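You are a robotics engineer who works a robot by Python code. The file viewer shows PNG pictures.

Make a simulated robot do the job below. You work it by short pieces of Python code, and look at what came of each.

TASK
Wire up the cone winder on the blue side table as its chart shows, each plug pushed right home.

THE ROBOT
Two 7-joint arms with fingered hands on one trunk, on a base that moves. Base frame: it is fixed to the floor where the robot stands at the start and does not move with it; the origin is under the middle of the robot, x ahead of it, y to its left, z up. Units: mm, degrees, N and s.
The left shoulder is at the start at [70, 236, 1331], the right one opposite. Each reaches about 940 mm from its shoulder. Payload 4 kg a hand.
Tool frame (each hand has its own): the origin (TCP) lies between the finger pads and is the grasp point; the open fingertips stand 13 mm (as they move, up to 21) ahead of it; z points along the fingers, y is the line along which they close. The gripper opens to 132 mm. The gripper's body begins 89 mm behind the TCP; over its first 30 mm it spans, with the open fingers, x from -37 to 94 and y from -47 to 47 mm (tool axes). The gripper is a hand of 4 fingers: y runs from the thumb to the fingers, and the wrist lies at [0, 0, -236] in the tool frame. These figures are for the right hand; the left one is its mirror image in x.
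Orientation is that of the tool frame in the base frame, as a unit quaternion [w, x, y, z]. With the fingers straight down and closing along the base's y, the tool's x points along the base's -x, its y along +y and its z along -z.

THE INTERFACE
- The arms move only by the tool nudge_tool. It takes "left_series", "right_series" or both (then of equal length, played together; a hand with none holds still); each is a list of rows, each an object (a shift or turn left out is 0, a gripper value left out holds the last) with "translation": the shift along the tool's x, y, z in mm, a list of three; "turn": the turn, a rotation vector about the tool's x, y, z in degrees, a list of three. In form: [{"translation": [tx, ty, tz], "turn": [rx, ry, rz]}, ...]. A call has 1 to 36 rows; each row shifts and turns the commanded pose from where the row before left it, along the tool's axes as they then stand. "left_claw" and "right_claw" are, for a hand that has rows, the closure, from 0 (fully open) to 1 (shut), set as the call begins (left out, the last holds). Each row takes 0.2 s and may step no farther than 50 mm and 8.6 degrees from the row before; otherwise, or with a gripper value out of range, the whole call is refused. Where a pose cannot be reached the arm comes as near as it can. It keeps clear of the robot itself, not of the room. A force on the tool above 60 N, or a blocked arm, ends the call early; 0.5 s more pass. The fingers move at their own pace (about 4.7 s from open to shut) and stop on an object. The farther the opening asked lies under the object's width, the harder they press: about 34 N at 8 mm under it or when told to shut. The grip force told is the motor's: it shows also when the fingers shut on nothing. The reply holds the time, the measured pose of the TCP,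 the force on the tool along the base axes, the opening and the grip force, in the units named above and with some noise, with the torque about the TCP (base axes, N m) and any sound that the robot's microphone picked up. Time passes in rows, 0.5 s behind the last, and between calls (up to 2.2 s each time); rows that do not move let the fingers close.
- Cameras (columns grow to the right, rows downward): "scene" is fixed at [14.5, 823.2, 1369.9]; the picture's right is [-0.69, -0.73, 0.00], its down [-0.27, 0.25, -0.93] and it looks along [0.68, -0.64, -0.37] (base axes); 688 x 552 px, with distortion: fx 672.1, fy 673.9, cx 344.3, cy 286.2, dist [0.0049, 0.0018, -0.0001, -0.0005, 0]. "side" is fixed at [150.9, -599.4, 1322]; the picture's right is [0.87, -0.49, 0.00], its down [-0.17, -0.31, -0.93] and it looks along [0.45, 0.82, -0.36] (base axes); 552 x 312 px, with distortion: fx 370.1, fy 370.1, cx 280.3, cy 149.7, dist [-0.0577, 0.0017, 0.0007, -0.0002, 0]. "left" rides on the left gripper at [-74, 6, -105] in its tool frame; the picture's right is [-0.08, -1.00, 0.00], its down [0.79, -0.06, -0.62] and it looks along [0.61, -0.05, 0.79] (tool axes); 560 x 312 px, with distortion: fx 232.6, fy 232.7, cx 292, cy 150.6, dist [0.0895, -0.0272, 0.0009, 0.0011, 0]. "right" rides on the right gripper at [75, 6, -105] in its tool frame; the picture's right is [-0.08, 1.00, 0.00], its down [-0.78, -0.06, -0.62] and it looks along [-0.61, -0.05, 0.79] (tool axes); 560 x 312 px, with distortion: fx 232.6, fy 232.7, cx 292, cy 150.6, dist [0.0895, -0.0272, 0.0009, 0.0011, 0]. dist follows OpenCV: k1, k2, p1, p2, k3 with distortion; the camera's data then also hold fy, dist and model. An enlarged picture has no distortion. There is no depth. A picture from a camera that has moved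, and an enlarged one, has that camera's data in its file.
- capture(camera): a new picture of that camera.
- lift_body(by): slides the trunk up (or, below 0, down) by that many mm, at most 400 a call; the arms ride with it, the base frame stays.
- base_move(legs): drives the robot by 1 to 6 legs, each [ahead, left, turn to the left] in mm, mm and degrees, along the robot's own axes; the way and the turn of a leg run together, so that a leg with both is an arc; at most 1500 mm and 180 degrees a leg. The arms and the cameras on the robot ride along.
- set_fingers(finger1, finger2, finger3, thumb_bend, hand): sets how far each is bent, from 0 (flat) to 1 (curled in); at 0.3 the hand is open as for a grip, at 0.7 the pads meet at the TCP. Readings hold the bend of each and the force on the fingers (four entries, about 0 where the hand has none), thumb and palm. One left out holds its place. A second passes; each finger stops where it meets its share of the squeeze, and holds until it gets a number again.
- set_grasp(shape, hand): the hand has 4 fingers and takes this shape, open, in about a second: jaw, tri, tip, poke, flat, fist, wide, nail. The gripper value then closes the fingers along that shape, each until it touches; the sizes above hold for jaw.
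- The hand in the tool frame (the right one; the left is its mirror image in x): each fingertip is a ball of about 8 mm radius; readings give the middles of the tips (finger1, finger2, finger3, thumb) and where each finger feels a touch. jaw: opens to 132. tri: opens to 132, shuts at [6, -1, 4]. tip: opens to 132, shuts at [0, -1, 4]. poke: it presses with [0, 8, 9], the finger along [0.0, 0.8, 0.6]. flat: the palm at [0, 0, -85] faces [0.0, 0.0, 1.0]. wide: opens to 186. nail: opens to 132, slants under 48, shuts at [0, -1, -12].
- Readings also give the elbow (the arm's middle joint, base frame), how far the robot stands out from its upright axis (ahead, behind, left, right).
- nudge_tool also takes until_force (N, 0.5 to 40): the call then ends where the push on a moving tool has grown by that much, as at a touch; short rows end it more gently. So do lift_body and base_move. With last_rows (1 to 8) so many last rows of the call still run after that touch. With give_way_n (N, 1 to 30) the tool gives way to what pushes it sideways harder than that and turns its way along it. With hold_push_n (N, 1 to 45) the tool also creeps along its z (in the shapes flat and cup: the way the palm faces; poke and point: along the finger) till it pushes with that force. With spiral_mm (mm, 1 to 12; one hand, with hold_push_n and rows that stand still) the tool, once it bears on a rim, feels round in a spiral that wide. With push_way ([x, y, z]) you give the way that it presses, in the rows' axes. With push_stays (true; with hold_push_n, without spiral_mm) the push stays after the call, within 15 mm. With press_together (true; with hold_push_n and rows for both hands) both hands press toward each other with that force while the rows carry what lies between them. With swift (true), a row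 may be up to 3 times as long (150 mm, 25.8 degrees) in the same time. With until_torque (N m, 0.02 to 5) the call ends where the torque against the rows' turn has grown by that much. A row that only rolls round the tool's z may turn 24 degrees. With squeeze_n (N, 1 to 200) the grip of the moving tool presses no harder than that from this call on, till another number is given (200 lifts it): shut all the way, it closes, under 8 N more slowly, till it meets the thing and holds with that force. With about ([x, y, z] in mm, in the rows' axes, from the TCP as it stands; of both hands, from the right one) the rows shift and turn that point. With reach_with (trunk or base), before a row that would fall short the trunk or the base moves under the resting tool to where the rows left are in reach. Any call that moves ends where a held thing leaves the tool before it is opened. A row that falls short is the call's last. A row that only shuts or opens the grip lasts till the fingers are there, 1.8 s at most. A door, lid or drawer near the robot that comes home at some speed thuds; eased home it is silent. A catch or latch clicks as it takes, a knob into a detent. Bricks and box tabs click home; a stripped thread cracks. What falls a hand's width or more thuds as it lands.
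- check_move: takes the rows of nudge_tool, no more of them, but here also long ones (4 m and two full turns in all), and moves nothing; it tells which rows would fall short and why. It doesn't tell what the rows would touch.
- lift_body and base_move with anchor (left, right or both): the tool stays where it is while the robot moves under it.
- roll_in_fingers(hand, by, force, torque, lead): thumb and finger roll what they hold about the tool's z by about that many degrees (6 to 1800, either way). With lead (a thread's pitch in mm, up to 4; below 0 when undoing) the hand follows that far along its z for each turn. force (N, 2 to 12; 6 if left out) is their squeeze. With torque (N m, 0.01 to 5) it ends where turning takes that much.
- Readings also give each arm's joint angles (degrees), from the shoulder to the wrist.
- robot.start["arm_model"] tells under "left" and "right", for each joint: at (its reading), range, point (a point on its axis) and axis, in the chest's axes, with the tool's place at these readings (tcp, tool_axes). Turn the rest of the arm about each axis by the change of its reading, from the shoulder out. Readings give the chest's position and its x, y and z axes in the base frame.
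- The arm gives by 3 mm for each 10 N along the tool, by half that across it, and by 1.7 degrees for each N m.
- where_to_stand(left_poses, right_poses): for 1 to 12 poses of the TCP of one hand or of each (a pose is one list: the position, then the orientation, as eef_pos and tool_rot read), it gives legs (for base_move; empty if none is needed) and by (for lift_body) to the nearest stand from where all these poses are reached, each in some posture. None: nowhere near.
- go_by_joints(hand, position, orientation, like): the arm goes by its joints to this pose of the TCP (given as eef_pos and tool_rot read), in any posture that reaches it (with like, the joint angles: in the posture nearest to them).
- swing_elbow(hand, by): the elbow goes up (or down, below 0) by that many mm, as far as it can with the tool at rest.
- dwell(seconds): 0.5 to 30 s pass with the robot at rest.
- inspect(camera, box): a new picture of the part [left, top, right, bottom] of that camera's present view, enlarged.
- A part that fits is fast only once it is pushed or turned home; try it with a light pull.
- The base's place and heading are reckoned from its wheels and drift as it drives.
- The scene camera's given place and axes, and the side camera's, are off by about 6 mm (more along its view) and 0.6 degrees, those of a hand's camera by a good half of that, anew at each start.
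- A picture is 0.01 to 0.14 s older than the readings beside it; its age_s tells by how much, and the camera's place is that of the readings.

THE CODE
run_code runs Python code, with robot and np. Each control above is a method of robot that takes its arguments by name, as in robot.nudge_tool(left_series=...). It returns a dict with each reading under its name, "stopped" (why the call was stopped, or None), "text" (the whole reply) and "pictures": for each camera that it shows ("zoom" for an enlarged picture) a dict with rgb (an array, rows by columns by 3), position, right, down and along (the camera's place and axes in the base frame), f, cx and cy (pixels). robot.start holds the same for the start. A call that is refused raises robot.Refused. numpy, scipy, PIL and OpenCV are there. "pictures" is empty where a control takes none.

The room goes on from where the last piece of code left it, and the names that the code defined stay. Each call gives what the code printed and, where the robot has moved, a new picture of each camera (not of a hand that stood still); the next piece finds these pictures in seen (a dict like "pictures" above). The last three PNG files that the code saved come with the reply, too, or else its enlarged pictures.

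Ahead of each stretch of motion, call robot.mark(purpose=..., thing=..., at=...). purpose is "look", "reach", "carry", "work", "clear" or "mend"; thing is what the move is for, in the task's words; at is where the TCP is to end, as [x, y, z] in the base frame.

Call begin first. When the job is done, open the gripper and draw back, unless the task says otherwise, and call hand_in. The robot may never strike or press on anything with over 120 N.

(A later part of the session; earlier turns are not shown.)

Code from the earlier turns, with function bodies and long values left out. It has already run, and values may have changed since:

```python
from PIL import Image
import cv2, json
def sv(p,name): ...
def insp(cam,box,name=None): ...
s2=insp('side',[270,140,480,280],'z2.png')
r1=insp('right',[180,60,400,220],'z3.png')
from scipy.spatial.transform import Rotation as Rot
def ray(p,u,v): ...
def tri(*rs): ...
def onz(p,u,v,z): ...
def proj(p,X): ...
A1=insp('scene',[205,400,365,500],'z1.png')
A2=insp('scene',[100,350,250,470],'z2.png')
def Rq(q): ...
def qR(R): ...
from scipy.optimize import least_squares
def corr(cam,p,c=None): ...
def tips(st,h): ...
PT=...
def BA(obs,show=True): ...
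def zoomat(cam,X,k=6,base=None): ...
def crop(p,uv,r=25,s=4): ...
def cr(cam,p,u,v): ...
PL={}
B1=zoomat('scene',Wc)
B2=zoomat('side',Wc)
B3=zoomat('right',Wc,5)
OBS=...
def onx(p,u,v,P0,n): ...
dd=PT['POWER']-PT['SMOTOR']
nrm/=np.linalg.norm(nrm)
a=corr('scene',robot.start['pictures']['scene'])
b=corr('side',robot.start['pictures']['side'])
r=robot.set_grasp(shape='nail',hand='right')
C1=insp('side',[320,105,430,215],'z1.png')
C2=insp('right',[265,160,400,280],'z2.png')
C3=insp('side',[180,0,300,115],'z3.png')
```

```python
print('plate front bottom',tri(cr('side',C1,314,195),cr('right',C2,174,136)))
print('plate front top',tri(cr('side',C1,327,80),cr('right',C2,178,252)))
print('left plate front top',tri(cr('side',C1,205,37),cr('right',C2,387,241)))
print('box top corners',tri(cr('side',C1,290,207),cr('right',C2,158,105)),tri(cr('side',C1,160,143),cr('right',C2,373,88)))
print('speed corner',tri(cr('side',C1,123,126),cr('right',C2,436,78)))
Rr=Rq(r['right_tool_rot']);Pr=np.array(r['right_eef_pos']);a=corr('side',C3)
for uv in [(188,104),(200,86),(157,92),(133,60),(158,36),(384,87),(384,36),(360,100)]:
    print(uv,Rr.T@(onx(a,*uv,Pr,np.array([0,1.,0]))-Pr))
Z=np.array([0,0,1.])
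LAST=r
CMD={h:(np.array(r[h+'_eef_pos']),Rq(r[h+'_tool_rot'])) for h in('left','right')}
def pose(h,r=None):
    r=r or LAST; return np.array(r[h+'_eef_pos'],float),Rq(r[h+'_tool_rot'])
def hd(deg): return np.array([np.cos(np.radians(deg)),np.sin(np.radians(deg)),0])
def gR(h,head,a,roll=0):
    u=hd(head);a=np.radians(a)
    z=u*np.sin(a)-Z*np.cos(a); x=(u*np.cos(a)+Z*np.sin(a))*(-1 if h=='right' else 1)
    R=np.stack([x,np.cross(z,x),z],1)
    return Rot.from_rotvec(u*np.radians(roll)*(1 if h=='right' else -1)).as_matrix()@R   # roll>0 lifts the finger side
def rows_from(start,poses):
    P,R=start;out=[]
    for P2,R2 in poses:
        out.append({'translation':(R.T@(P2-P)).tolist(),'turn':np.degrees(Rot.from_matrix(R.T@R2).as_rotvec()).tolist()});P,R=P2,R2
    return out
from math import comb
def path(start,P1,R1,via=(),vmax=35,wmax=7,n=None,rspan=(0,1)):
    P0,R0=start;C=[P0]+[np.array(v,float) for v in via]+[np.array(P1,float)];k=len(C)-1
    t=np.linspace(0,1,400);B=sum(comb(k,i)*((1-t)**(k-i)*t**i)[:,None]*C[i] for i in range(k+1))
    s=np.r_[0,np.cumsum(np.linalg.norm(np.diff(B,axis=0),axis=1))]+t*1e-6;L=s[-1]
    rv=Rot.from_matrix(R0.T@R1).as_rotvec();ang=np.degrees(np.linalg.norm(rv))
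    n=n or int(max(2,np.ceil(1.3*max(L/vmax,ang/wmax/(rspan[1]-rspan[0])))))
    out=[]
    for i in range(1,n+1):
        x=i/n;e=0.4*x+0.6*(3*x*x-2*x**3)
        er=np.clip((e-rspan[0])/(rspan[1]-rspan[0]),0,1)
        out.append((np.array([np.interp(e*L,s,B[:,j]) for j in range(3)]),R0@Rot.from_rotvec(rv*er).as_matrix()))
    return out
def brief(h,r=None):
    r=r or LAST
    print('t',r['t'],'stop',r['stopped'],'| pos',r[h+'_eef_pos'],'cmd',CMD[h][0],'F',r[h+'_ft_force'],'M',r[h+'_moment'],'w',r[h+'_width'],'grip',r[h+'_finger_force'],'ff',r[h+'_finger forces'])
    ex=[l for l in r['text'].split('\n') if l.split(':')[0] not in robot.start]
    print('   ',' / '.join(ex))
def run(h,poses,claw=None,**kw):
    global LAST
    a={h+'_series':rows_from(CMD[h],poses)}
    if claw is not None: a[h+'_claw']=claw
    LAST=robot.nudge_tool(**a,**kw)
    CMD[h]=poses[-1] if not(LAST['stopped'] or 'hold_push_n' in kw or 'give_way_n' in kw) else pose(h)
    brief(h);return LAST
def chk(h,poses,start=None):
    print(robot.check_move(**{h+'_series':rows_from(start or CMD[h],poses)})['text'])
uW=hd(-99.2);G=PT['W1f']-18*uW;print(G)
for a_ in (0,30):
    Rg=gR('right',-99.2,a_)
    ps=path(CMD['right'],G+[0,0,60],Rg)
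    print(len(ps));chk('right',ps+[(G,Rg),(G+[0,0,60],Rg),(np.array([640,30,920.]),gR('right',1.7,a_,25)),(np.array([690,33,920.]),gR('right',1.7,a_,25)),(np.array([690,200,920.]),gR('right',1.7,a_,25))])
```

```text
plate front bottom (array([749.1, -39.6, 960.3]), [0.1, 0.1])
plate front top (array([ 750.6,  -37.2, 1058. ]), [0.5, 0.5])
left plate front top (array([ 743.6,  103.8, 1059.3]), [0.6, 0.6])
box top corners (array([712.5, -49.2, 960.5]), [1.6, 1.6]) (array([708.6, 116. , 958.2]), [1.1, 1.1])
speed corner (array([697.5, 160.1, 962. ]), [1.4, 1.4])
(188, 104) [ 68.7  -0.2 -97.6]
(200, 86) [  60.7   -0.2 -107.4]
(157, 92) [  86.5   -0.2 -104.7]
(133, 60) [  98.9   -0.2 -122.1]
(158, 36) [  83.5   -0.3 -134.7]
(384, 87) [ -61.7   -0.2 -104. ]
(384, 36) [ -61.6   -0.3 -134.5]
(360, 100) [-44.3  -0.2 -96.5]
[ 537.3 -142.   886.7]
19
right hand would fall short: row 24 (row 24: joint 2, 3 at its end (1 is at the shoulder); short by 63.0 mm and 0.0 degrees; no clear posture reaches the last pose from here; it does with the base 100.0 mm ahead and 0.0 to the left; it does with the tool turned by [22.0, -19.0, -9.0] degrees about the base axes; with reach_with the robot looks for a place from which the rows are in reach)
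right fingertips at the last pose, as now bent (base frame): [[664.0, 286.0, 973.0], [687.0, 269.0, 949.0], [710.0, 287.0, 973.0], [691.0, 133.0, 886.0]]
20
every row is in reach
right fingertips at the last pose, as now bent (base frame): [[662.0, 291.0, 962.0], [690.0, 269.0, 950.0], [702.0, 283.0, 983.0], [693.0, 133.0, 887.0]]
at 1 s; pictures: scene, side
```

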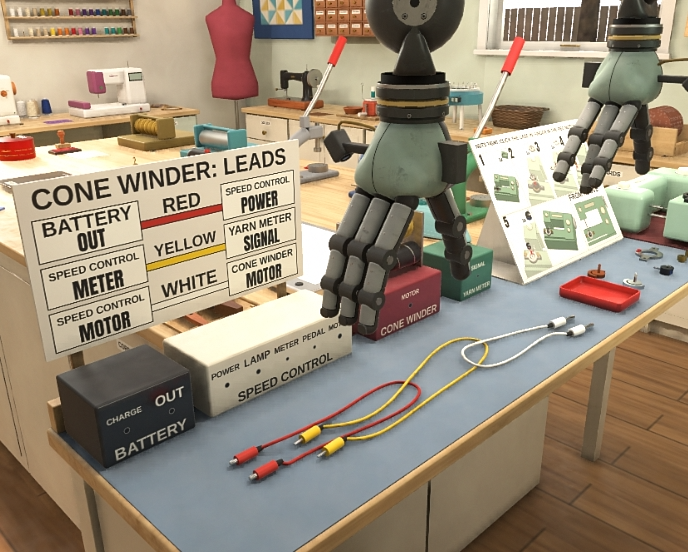

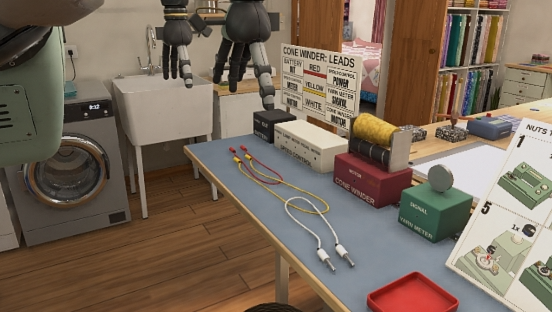

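```python
a=corr('right',r1)
cab=np.array([onz(a,*uv,883) for uv in [(177,60),(195,73),(215,78),(270,72),(330,66),(355,68),(375,76),(389,98),(375,120),(345,128),(280,124),(220,115),(180,99)]])
print('white length',np.linalg.norm(np.diff(cab,axis=0),axis=1).sum())
robot.mark(purpose='reach',thing='first plug of the white lead',at=[538,-138,896])
LAST=robot.set_grasp(shape='tip',hand='right')
Rg=gR('right',-99.2,30)
G=PT['W1f']-16*uW;G[2]=889
Pg=G-Rg@np.array([0,-0.5,8])
pre=Pg+[0,0,40]
run('right',path(CMD['right'],pre,Rg,via=[pre+[0,15,90]]),claw=0.835)
print(LAST['right_fingertips'],LAST['right_joint angles'],LAST['right_bend'])
D1=zoomat('right',(PT['W1f']+PT['W2f'])/2,2);sv(D1,'z1.png')
D2=zoomat('side',G+[0,0,20],4);sv(D2,'z2.png')
D3=zoomat('scene',G+[0,0,20],5);sv(D3,'z3.png')
```

```text
white length 442.93634878767404
t 6.8 stop None | pos [538.5, -141.7, 938.5] cmd [ 538.1 -140.1  935.9] F [-0.1, 0.2, 0.5] M [-0.07, 0.01, -0.04] w 21.2 grip 0.0 ff [0.0, 0.1, 0.1, 0.0, 0.0, 0.1]
    right joints allow a turn about the tool's z of: [0.0, -350.0]
[[23.2, 102.4, -12.1], [-0.1, 17.8, 4.1], [-24.2, 101.9, -12.2], [0.3, -21.1, 4.4]] [100.1, -6.0, -134.4, 73.1, -80.1, 19.8, 170.8] [0.02, 0.64, 0.02, 0.63]
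at 7 s; pictures: scene, right, side, z1.png, z2.png, z3.png
```

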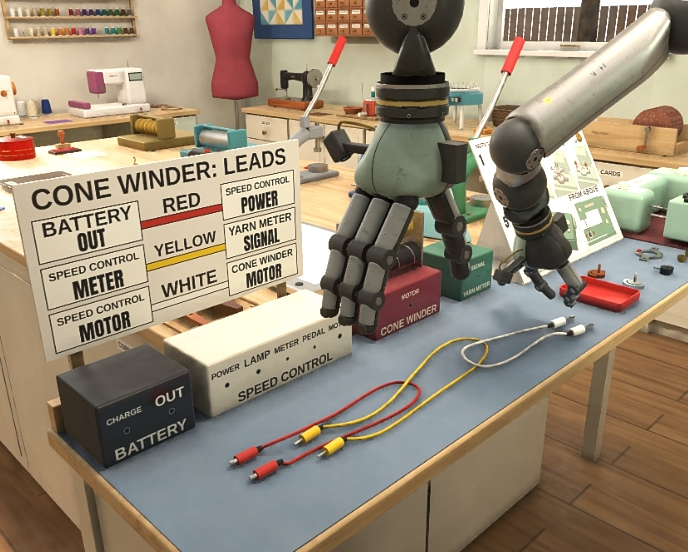

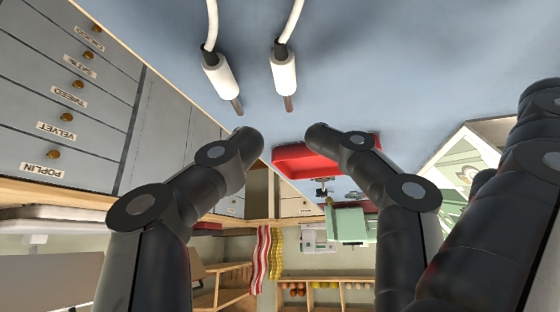

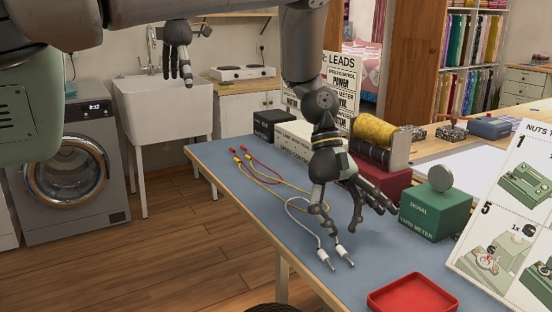

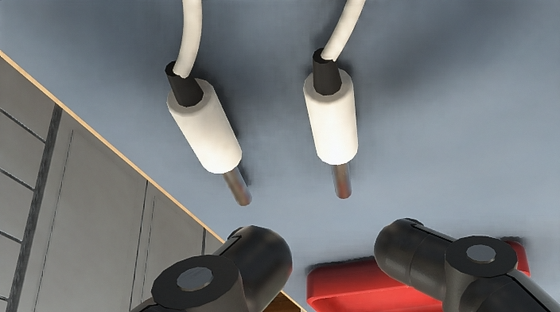

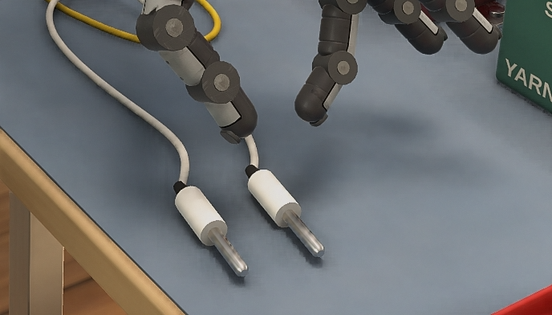

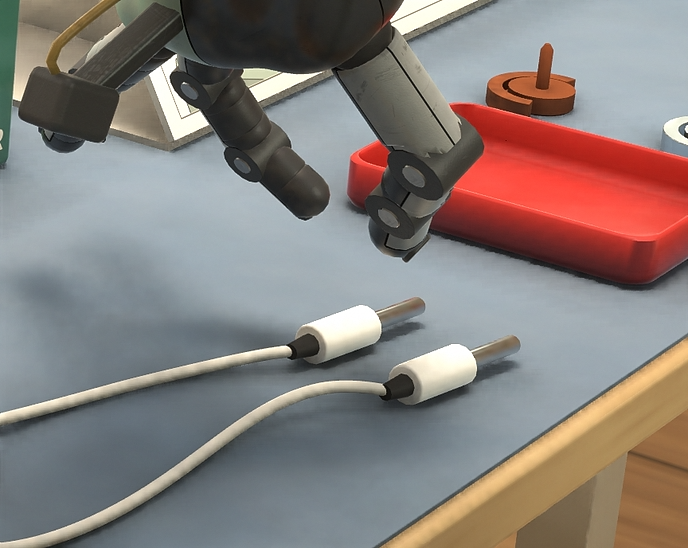

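```python
rr=robot.capture(camera='right');print({k:v for k,v in rr.items() if k not in('pictures',)})
T=tips(LAST,'right');print(T)
P,R=pose('right');print('rot err',np.degrees(Rot.from_matrix(R@Rg.T).as_rotvec()))
print('cam in tool',R.T@(D1['position']-P))
for cam,z in (('right',D1),('side',D2),('scene',D3)): print(cam,proj(corr(cam,z),T[[1,3]]).tolist())
print({n:proj(corr('right',D1),PT[n]) for n in PT if n[:2] in('W1','W2')})
OBS+=[('right',D1,'W1b',326,57,1.5),('right',D1,'W1r',328.5,85,1.5),('right',D1,'W1t',344,196,1.5),('right',D1,'W2b',177,70,1.5),('right',D1,'W2r',190.5,94,1.5),('right',D1,'W2t',245.5,204,1.5),
('right',D1,T[1],405,250,3),('right',D1,T[3],258,261,3),('side',D2,T[1],310,107,1.5),('side',D2,T[3],238,121,1.5),('scene',D3,T[1],303,192,2),('scene',D3,T[3],397,232,2.5)]
so=BA(OBS)
print(np.round(so.fun[:2*len(OBS)].reshape(-1,2)[-12:],1).tolist())
```

```text
{'stopped': None, 'text': 'taken', 'taken': ''}
[[ 643.7 -131.9  937.2]
 [ 555.7 -146.6  935. ]
 [ 636.9 -172.3  961. ]
 [ 517.3 -140.3  934.6]]
rot err [-0.1  0.1  0.2]
cam in tool [  75.9    6.  -105. ]
right [[404.3239742732712, 252.10948971077426], [260.039525607194, 260.4834567914542]]
side [[313.6883241742261, 101.06690204647833], [239.94455110065314, 117.30135334770995]]
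scene [[305.8384675184652, 186.30543787409314], [398.32763716892725, 223.6977837962147]]
{'W1t': array([340.7, 192.7]), 'W1f': array([333.3, 147.1]), 'W1r': array([327. ,  78.6]), 'W1b': array([320.3,  53.6]), 'W2t': array([242.9, 200.3]), 'W2f': array([219.5, 157.4]), 'W2r': array([191.2,  91.7]), 'W2b': array([174.5,  68.5])}
scene [-3.54, 2.28, 9.74, 0.35, -0.42, 0.53]
side [0.26, 3.22, 2.55, -0.06, -0.1, -0.41]
right [2.58, -1.48, 6.28, 0.01, 0.02, 0.27]
left [-0.0, 0.0, 0.0, 0.0, -0.0, -0.0]
CHARGE [691.4 551.  922.7]
LAMP [701.  354.5 922.2]
METER [702.5 302.5 922.1]
OUT [693.4 491.3 922.7]
PEDAL [704.1 250.7 922. ]
POWER [699.3 406.3 922.4]
SIGNAL [ 716.  -161.7  921.7]
SMOTOR [705.6 198.7 921.9]
W1b [ 541.7 -122.2  888.4]
W1f [ 535.2 -160.1  889. ]
W1r [ 540.2 -131.6  888.1]
W1t [ 530.7 -188.9  888.9]
W2b [ 502.9 -116.2  888.6]
W2f [ 496.7 -154.3  889.1]
W2r [ 501.7 -125.6  887.9]
W2t [ 492.1 -182.9  888.8]
WMOTOR [710.4  33.  921.7]
rms 0.4616815051731072 max 1.335700081573691
[[-0.9, 0.1], [0.2, -0.8], [-0.2, -0.1], [-0.0, 0.7], [0.8, 0.6], [-0.1, -0.5], [0.1, 0.1], [0.5, -0.8], [1.3, -1.3], [-0.0, 0.0], [1.1, 0.6], [0.5, -0.7]]
at 7 s; pictures: none, as the robot has not moved
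```

```python
def sync(h): CMD[h]=pose(h)
def line(start,P1,R1,steps):
    P0,R0=start;s=np.cumsum(steps)/np.sum(steps);rv=Rot.from_matrix(R0.T@R1).as_rotvec()
    return [(P0+(P1-P0)*e,R0@Rot.from_rotvec(rv*e).as_matrix()) for e in s]
GT=np.array([0,-1.2,4.3])
G=PT['W1f']-16*uW;G[2]=891.8
Pg=G-Rg@GT
sync('right')
ps=line(CMD['right'],Pg+[0,0,5],Rg,[5]*7+[3]);ps+=[(Pg+[0,0,5-k],Rg) for k in range(1,11)]
run('right',ps,until_force=2.5)
print(tips(LAST,'right'))
D1=zoomat('right',G,3);sv(D1,'z1.png')
D2=zoomat('side',G,6);sv(D2,'z2.png')
```

```text
t 10.3 stop stopped in row 15 (right hand): the force on the tool changed by as much as was asked; the commanded pose now lies on the row's line, as far along as the tool got | pos [537.9, -142.1, 896.0] cmd [ 537.9 -142.1  896. ] F [-0.4, 0.0, 0.2] M [0.0, 0.03, 0.02] w 21.1 grip 0.0 ff [0.0, 0.0, 0.0, 0.0, 0.3, 0.0]
    right joints allow a turn about the tool's z of: [0.0, -340.0] / stopped in row 15 (right hand): the force on the tool changed by as much as was asked; the commanded pose now lies on the row's line, as far along as the tool got
[[ 643.2 -133.1  894.7]
 [ 555.1 -147.1  892.5]
 [ 636.  -173.4  918.5]
 [ 516.8 -140.6  892.1]]
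at 10 s; pictures: scene, right, side, z1.png, z2.png
```

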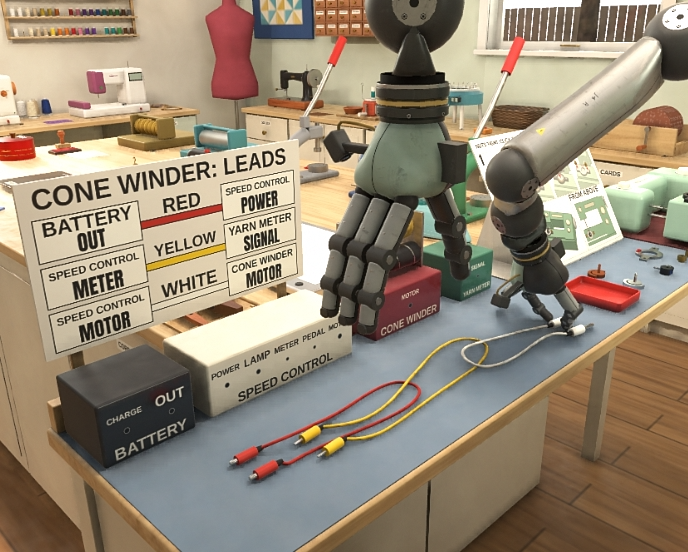

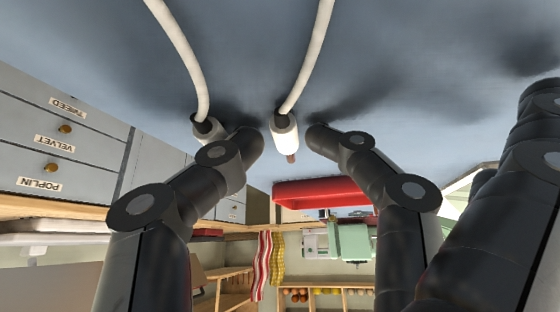

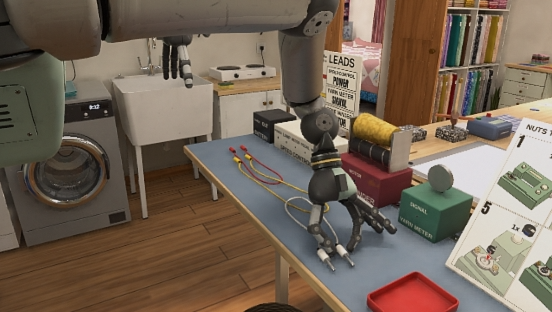

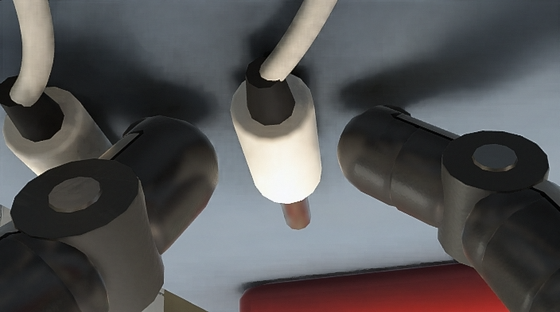

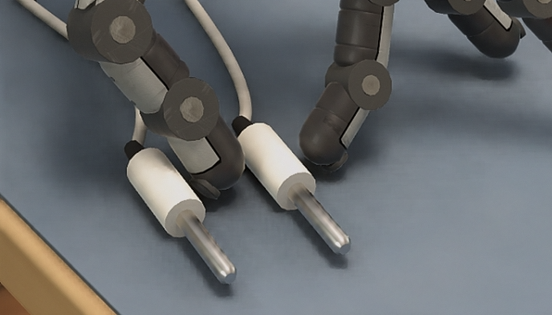

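```python
P,R=CMD['right']
run('right',[(P+[0,0,-0.7],R)]*7,claw=1.0,squeeze_n=12)
print(tips(LAST,'right'),LAST['right_fingertips'])
D1=zoomat('right',G,3);sv(D1,'z1.png')
D2=zoomat('side',G,6);sv(D2,'z2.png')
```

```text
t 12.7 stop None | pos [538.2, -140.6, 896.3] cmd [ 537.9 -142.1  895.3] F [1.6, -0.5, 3.7] M [0.03, -0.31, -0.01] w 9.6 grip 11.7 ff [3.1, 9.3, 0.0, 0.0, 9.4, 0.1]
    left_mean force: [0.2, 0.25, -0.1] / right_mean force: [0.75, -0.04, 2.0] / right_touch: [[25.3, 87.8, 4.1], [1.1, 5.1, 6.0], -, [0.7, -7.3, 4.3]] / right joints allow a turn about the tool's z of: [0.0, -340.0]
[[ 627.8 -135.1  887.1]
 [ 547.6 -144.   892.9]
 [ 611.4 -175.2  906.3]
 [ 524.6 -140.5  892.8]] [[22.5, 87.4, -1.0], [0.2, 9.8, 4.0], [-23.8, 78.0, 3.2], [-0.2, -13.5, 4.0]]
at 13 s; pictures: scene, right, side, z1.png, z2.png
```

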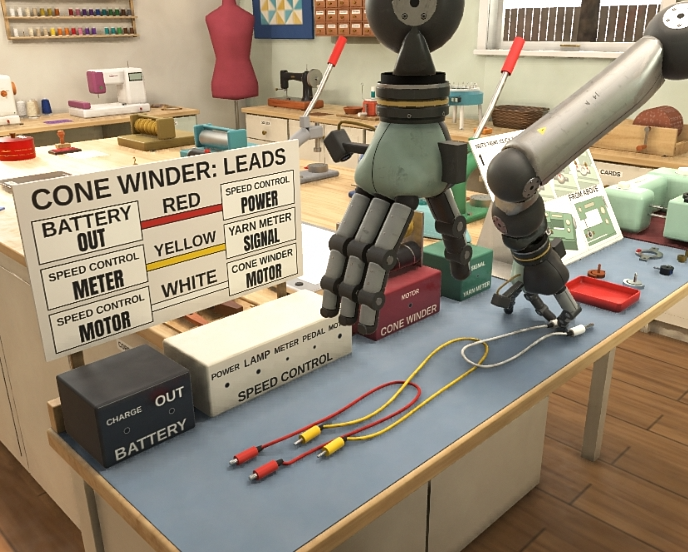

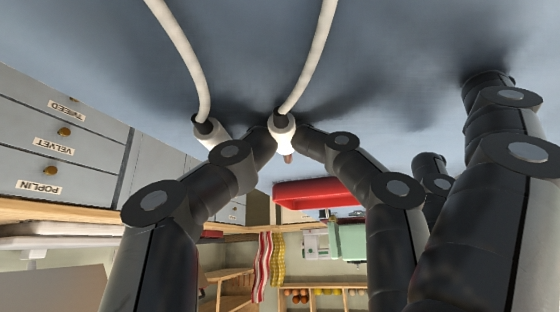

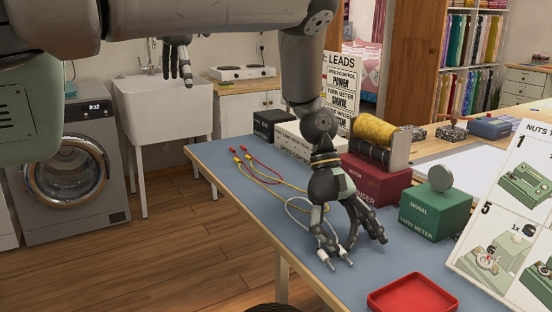

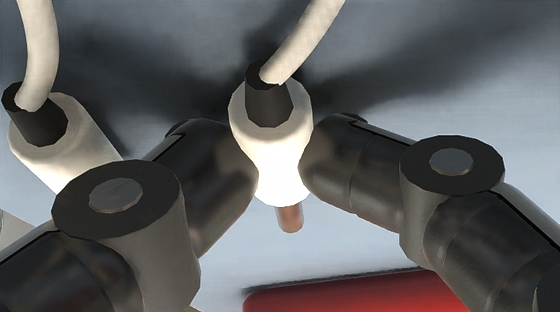

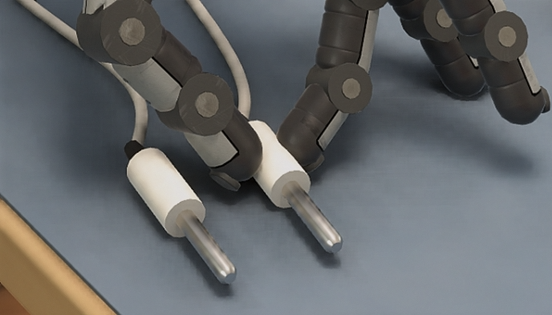

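```python
robot.mark(purpose='carry',thing='white plug to the speed control MOTOR socket',at=[650,198,925])
P,R=CMD['right']
run('right',line((P,R),P+[0,0,30],R,[3,5,7,8,7]))
print(tips(LAST,'right'),LAST['right_fingertips'])
def hz(h,k=4,off=(0,0,0)):
    P,R=pose(h);return zoomat(h,P+R@(np.array([0,-1,6.])+off),k)
D1=hz('right',3);sv(D1,'z1.png')
P,R=pose('right')
D2=zoomat('side',P,6);sv(D2,'z2.png')
D3=zoomat('scene',P,6);sv(D3,'z3.png')
```

```text
t 14.1 stop None | pos [537.3, -141.6, 924.2] cmd [ 537.9 -142.1  925.3] F [-0.5, -0.2, -0.9] M [0.0, 0.04, -0.04] w 10.3 grip 5.6 ff [0.1, 4.0, 0.0, 0.0, 3.8, 0.0]
    right_touch: [-, [0.5, 4.8, 6.0], -, [0.8, -6.6, 6.3]] / right joints allow a turn about the tool's z of: [0.0, -350.0]
[[ 619.9 -136.1  910.4]
 [ 547.2 -146.4  920. ]
 [ 612.6 -176.   933.1]
 [ 522.9 -140.6  921.2]] [[23.3, 80.6, 2.6], [-0.6, 10.5, 5.2], [-23.2, 79.9, 3.1], [0.3, -14.4, 3.3]]
at 14 s; pictures: scene, right, side, z1.png, z2.png, z3.png
```

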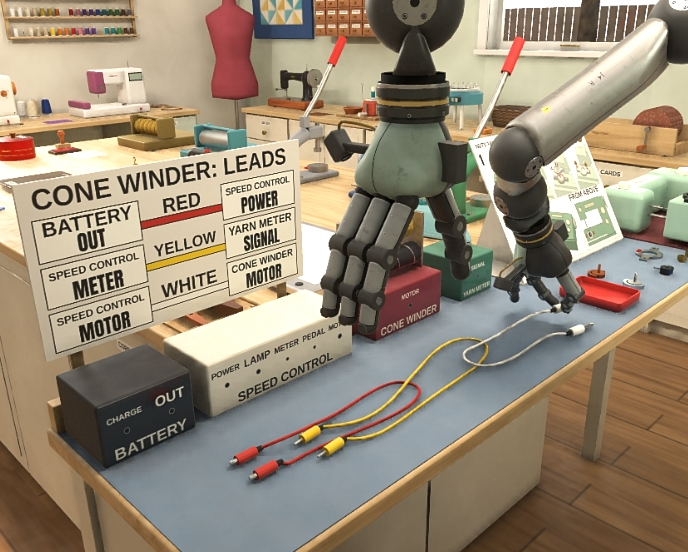

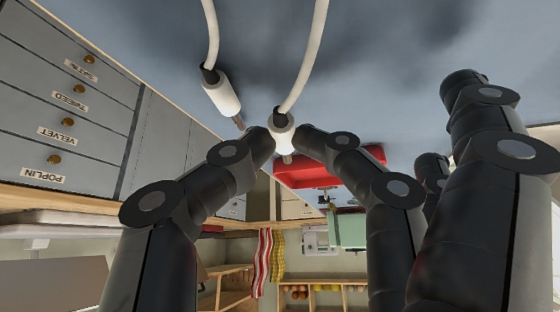

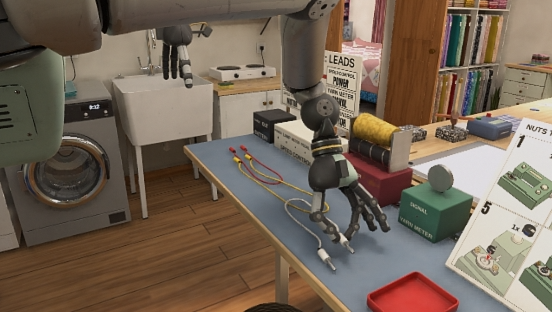

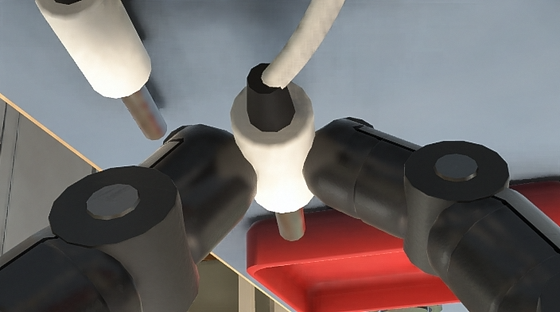

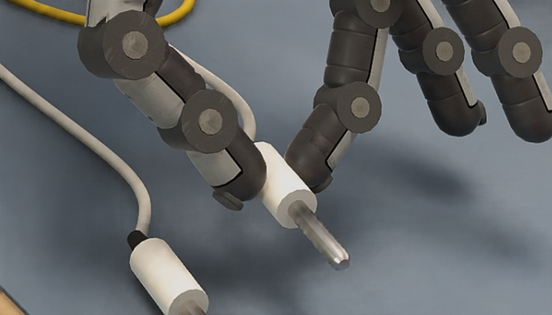

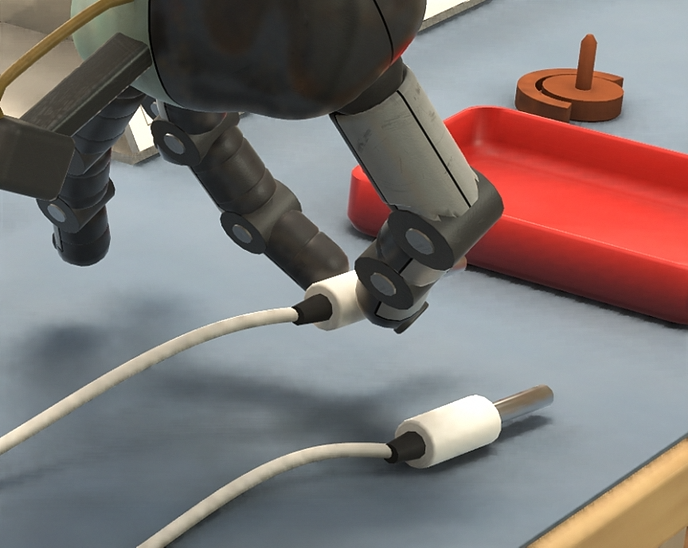

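```python
DIM={'W':dict(pin=29.0,pr=3.17,L=28.5,r=6.5,boot=10),'R':dict(pin=9.5,pr=2.75,L=28.5,r=6.5,boot=10),'Y':dict(pin=14,pr=1.75,L=28.5,r=6.5,boot=10)}
def feat(c,k):
    d=DIM[c];return {'t':d['pin'],'s':d['pin']-d['pr'],'f':0,'r':-d['L'],'b':-d['L']-d['boot']}[k]
def dirv(h,p): return hd(h)*np.cos(np.radians(p))+Z*np.sin(np.radians(p))
def ang(u): return np.array([np.degrees(np.arctan2(u[1],u[0])),np.degrees(np.arcsin(u[2]))])
def fitplug(c,obs,F0,u0,sF=20,sA=20):
    pc=[corr(o[0],o[1]) for o in obs];a0=ang(u0)
    def res(x):
        u=dirv(*x[3:]);return np.concatenate([(proj(p,x[:3]+feat(c,o[2])*u)-o[3:5])/o[5] for p,o in zip(pc,obs)]+[(x[:3]-F0)/sF,(x[3:]-a0)/sA])
    s=least_squares(res,np.r_[F0,a0]);print('front',s.x[:3],'head,pitch',s.x[3:],'res',s.fun[:-5])
    return s.x[:3],dirv(*s.x[3:])
def circ(C,u,r,n=40):
    a=np.cross(u,Z+[.01,0,0]);a/=np.linalg.norm(a);b=np.cross(u,a);t=np.linspace(0,2*np.pi,n)[:,None]
    return C+r*(a*np.cos(t)+b*np.sin(t))
def overlay(cam,p,plugs=(),socks=(),name=None,s=2):
    q=corr(cam,p);im=cv2.resize(np.asarray(p['rgb']).astype(np.uint8),None,fx=s,fy=s,interpolation=cv2.INTER_CUBIC)
    def dr(X,col): cv2.polylines(im,[np.round(((proj(q,X)+.5)*s-.5)*16).astype(np.int32)],False,col,1,cv2.LINE_AA,4)
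    for c,F,u in plugs:
        d=DIM[c]
        dr(circ(F,u,d['r']),(0,255,0));dr(circ(F-u*d['L'],u,d['r']),(0,255,0));dr(circ(F+u*feat(c,'b'),u,2.6),(0,255,255))
        S=F+u*feat(c,'s');v=S-q['position'];dr(circ(S,v/np.linalg.norm(v),d['pr']),(255,0,255))
    for X,rad in socks: dr(circ(X,nrm,rad),(0,120,255))
    if name: Image.fromarray(im).save(name)
    return im
F,u=fitplug('W',[('right',D1,'b',266.5,78,1.5),('right',D1,'r',272.5,113,1.5),('right',D1,'s',291,227,1.5),('side',D2,'f',296,208,1),('side',D2,'s',340,260,1),('scene',D3,'b',301,314,1.5),('scene',D3,'r',321.5,307,1.5)],PT['W1f']+[0,0,28],uW)
P,R=pose('right');Ft,ut=R.T@(F-P),R.T@u;print(Ft,ut*100)
overlay('right',D1,[('W',F,u)],name='z1.png');overlay('side',D2,[('W',F,u)],name='z2.png');overlay('scene',D3,[('W',F,u)],name='z3.png');
```

```text
front [ 532.3 -161.   917.1] head,pitch [-100.9    0.8] res [-0.6  1.  -0.8 -0.5  0.2 -0.2  2.   2.  -1.2 -1.3 -2.3  0.3  0.7 -0.6]
[-13.8  -1.8  16.1] [-87.4  -2.6  48.6]
at 14 s; pictures: z1.png, z2.png, z3.png
```

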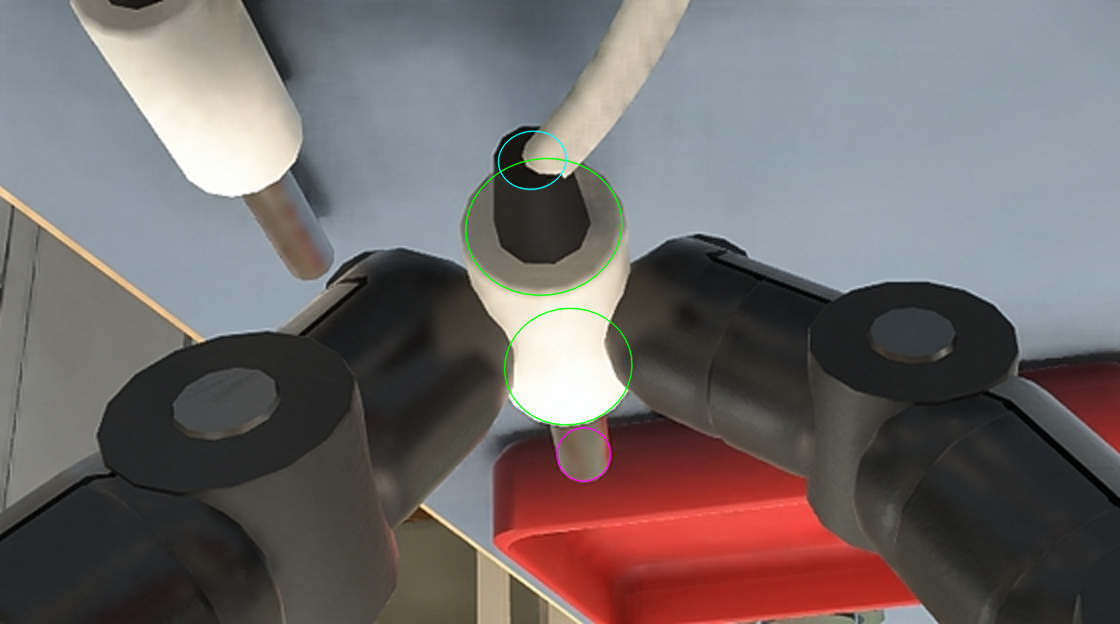

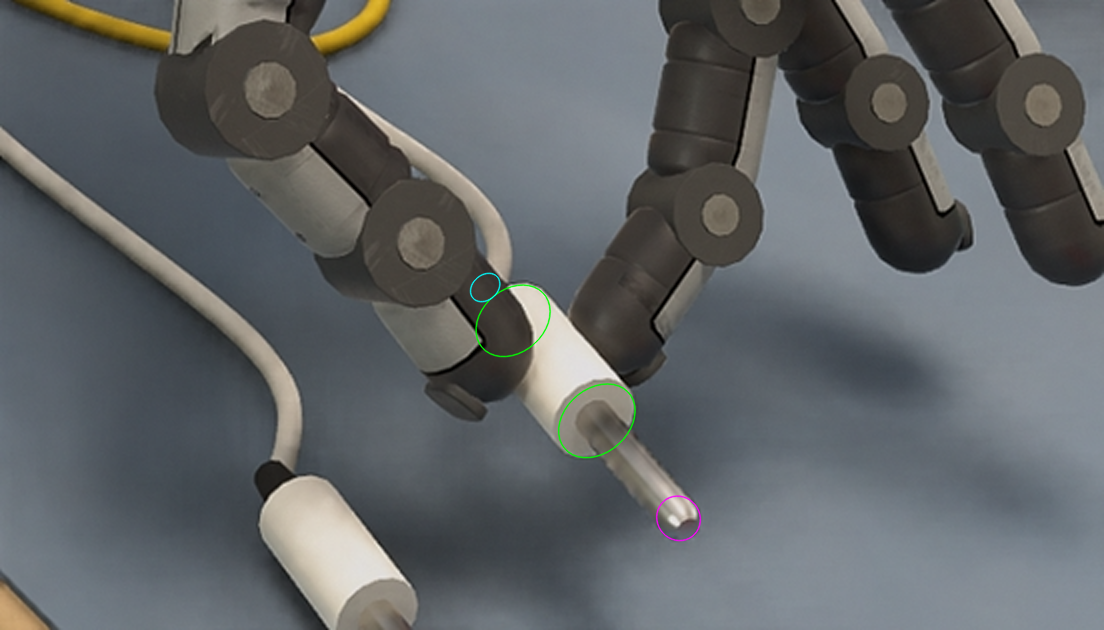

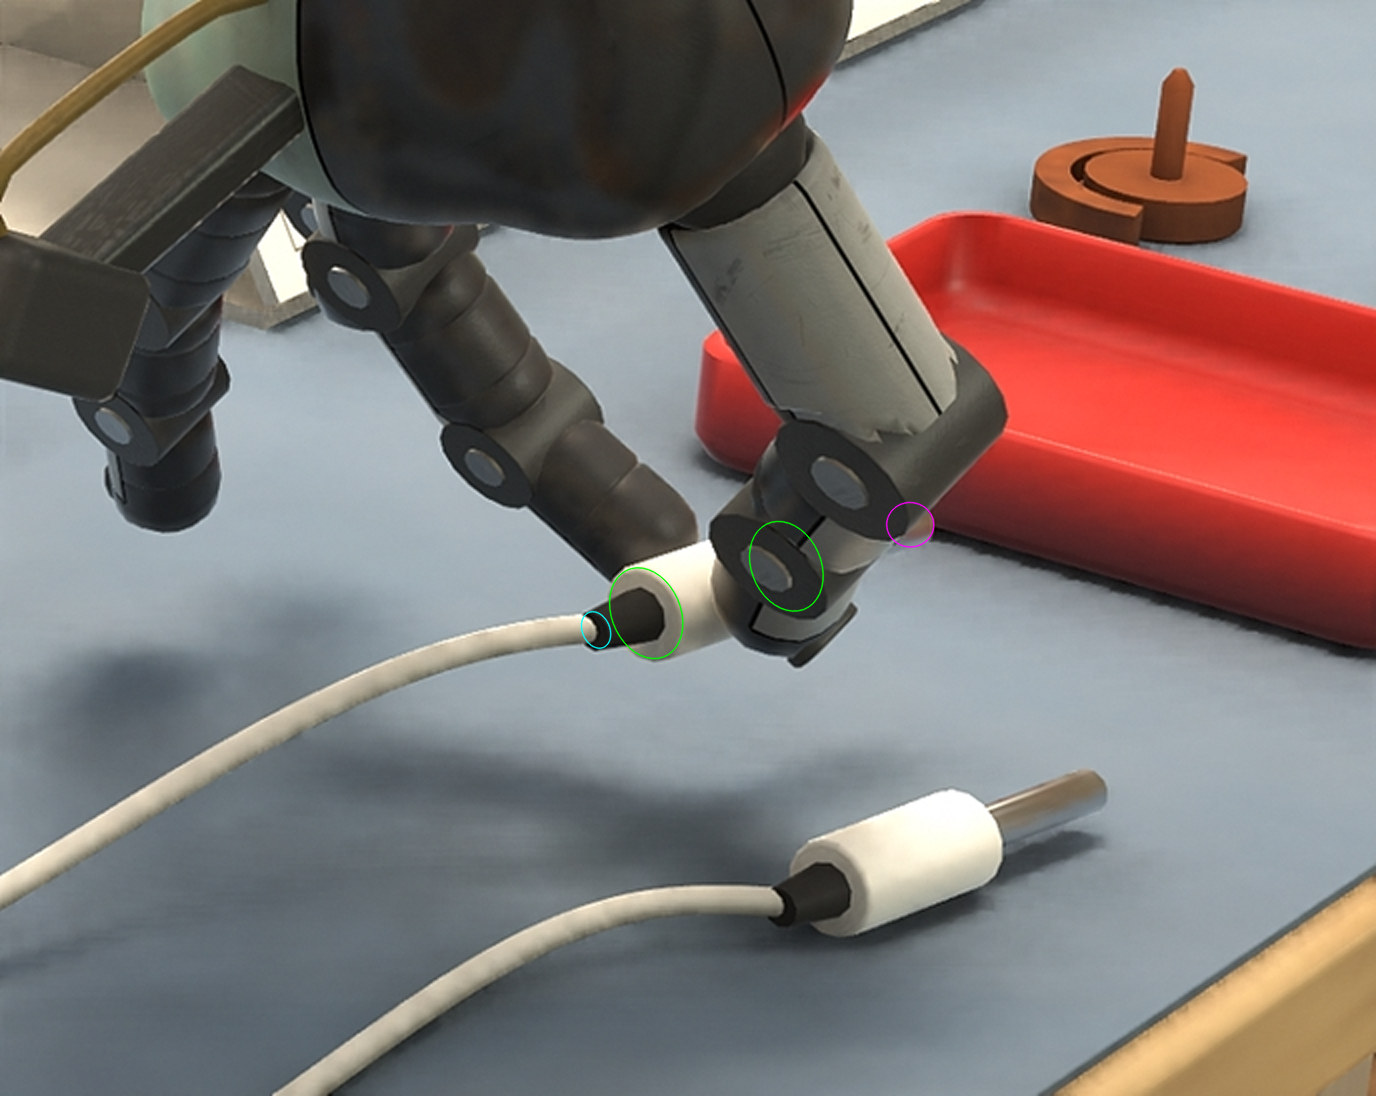

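```python
HEAD=1.73;NS=hd(HEAD)
def minrot(a,b):
    c=np.cross(a,b);s=np.linalg.norm(c)
    return Rot.from_rotvec(c/s*np.arctan2(s,a@b)).as_matrix() if s>1e-9 else np.eye(3)
def inspose(h,sock,c,gap,Ft,ut,R0):
    R=minrot(R0@ut,NS)@R0
    return PT[sock]-NS*(gap+DIM[c]['pin'])-R@Ft,R
P1,R1=inspose('right','SMOTOR','W',15,Ft,ut,gR('right',HEAD,30,35))
print(P1)
P0=CMD['right'][0]
ps=path(CMD['right'],P1,R1,via=[P0+[25,30,45],P1+[-45,-40,30]],vmax=25,wmax=7,rspan=(0,.9))
print(len(ps));chk('right',ps+[(P1+NS*48,R1)])
```

```text
[641.9 193.6 928.7]
23
every row is in reach
right fingertips at the last pose, as now bent (base frame): [[667.0, 269.0, 964.0], [691.0, 208.0, 932.0], [707.0, 258.0, 983.0], [692.0, 187.0, 919.0]]
at 14 s; pictures: scene, side
```

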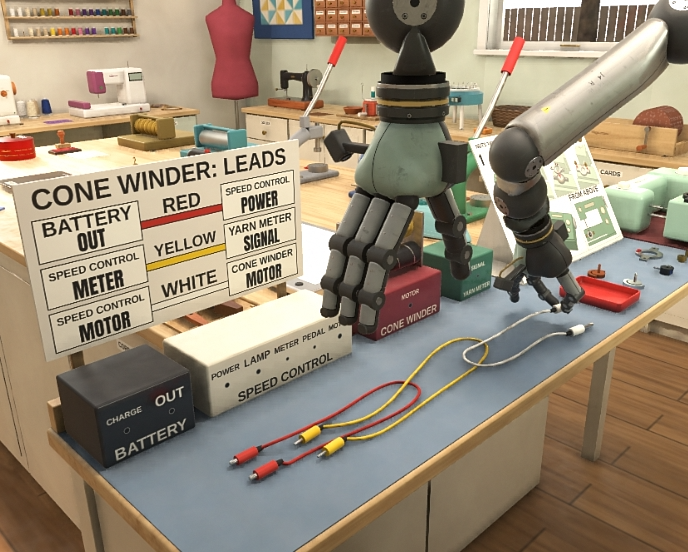

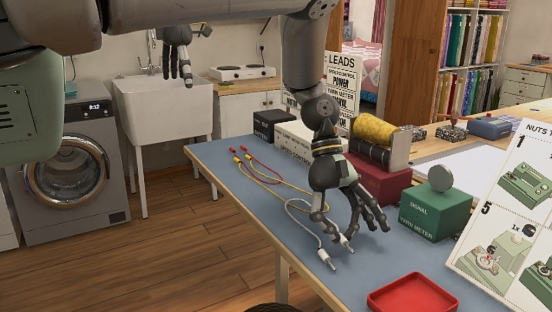

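```python
robot.mark(purpose='carry',thing='white plug to the speed control MOTOR socket',at=P1.round().tolist())
run('right',ps)
print(LAST['right_fingertips'],LAST['right_joint angles'])
def look3(h,c,sock,k=4):
    global D1,D2,D3
    P,R=pose(h);F=P+R@Ft;u=R@ut
    D1=zoomat(h,F,k);D2=zoomat('side',F+u*10,6);D3=zoomat('scene',F+u*10,6)
    so=[(PT[sock],DIM[c]['pr']+.3)] if sock else []
    overlay(h,D1,[(c,F,u)],so,name='z1.png');overlay('side',D2,[(c,F,u)],so,name='z2.png');overlay('scene',D3,[(c,F,u)],so,name='z3.png')
    print('expected front',F,ang(u))
look3('right','W','SMOTOR')
```

```text
t 19.3 stop None | pos [641.3, 196.3, 929.3] cmd [641.9 193.6 928.7] F [-0.4, -0.5, 0.0] M [0.0, 0.0, 0.01] w 8.0 grip 5.7 ff [0.0, 3.9, 0.1, 0.1, 4.4, 0.0]
    right_touch: [-, [1.8, 5.2, 7.3], -, [0.6, -6.5, 6.1]] / right joints allow a turn about the tool's z of: [190.0, -270.0]
[[23.3, 80.6, 2.6], [-0.6, 10.5, 5.2], [-23.2, 79.9, 3.1], [0.3, -14.4, 3.3]] [90.4, -2.3, -125.5, 75.5, -16.8, -15.5, 84.0]
expected front [661.1 200.2 922.7] [1.9 0.2]
at 19 s; pictures: scene, right, side, z1.png, z2.png, z3.png
```

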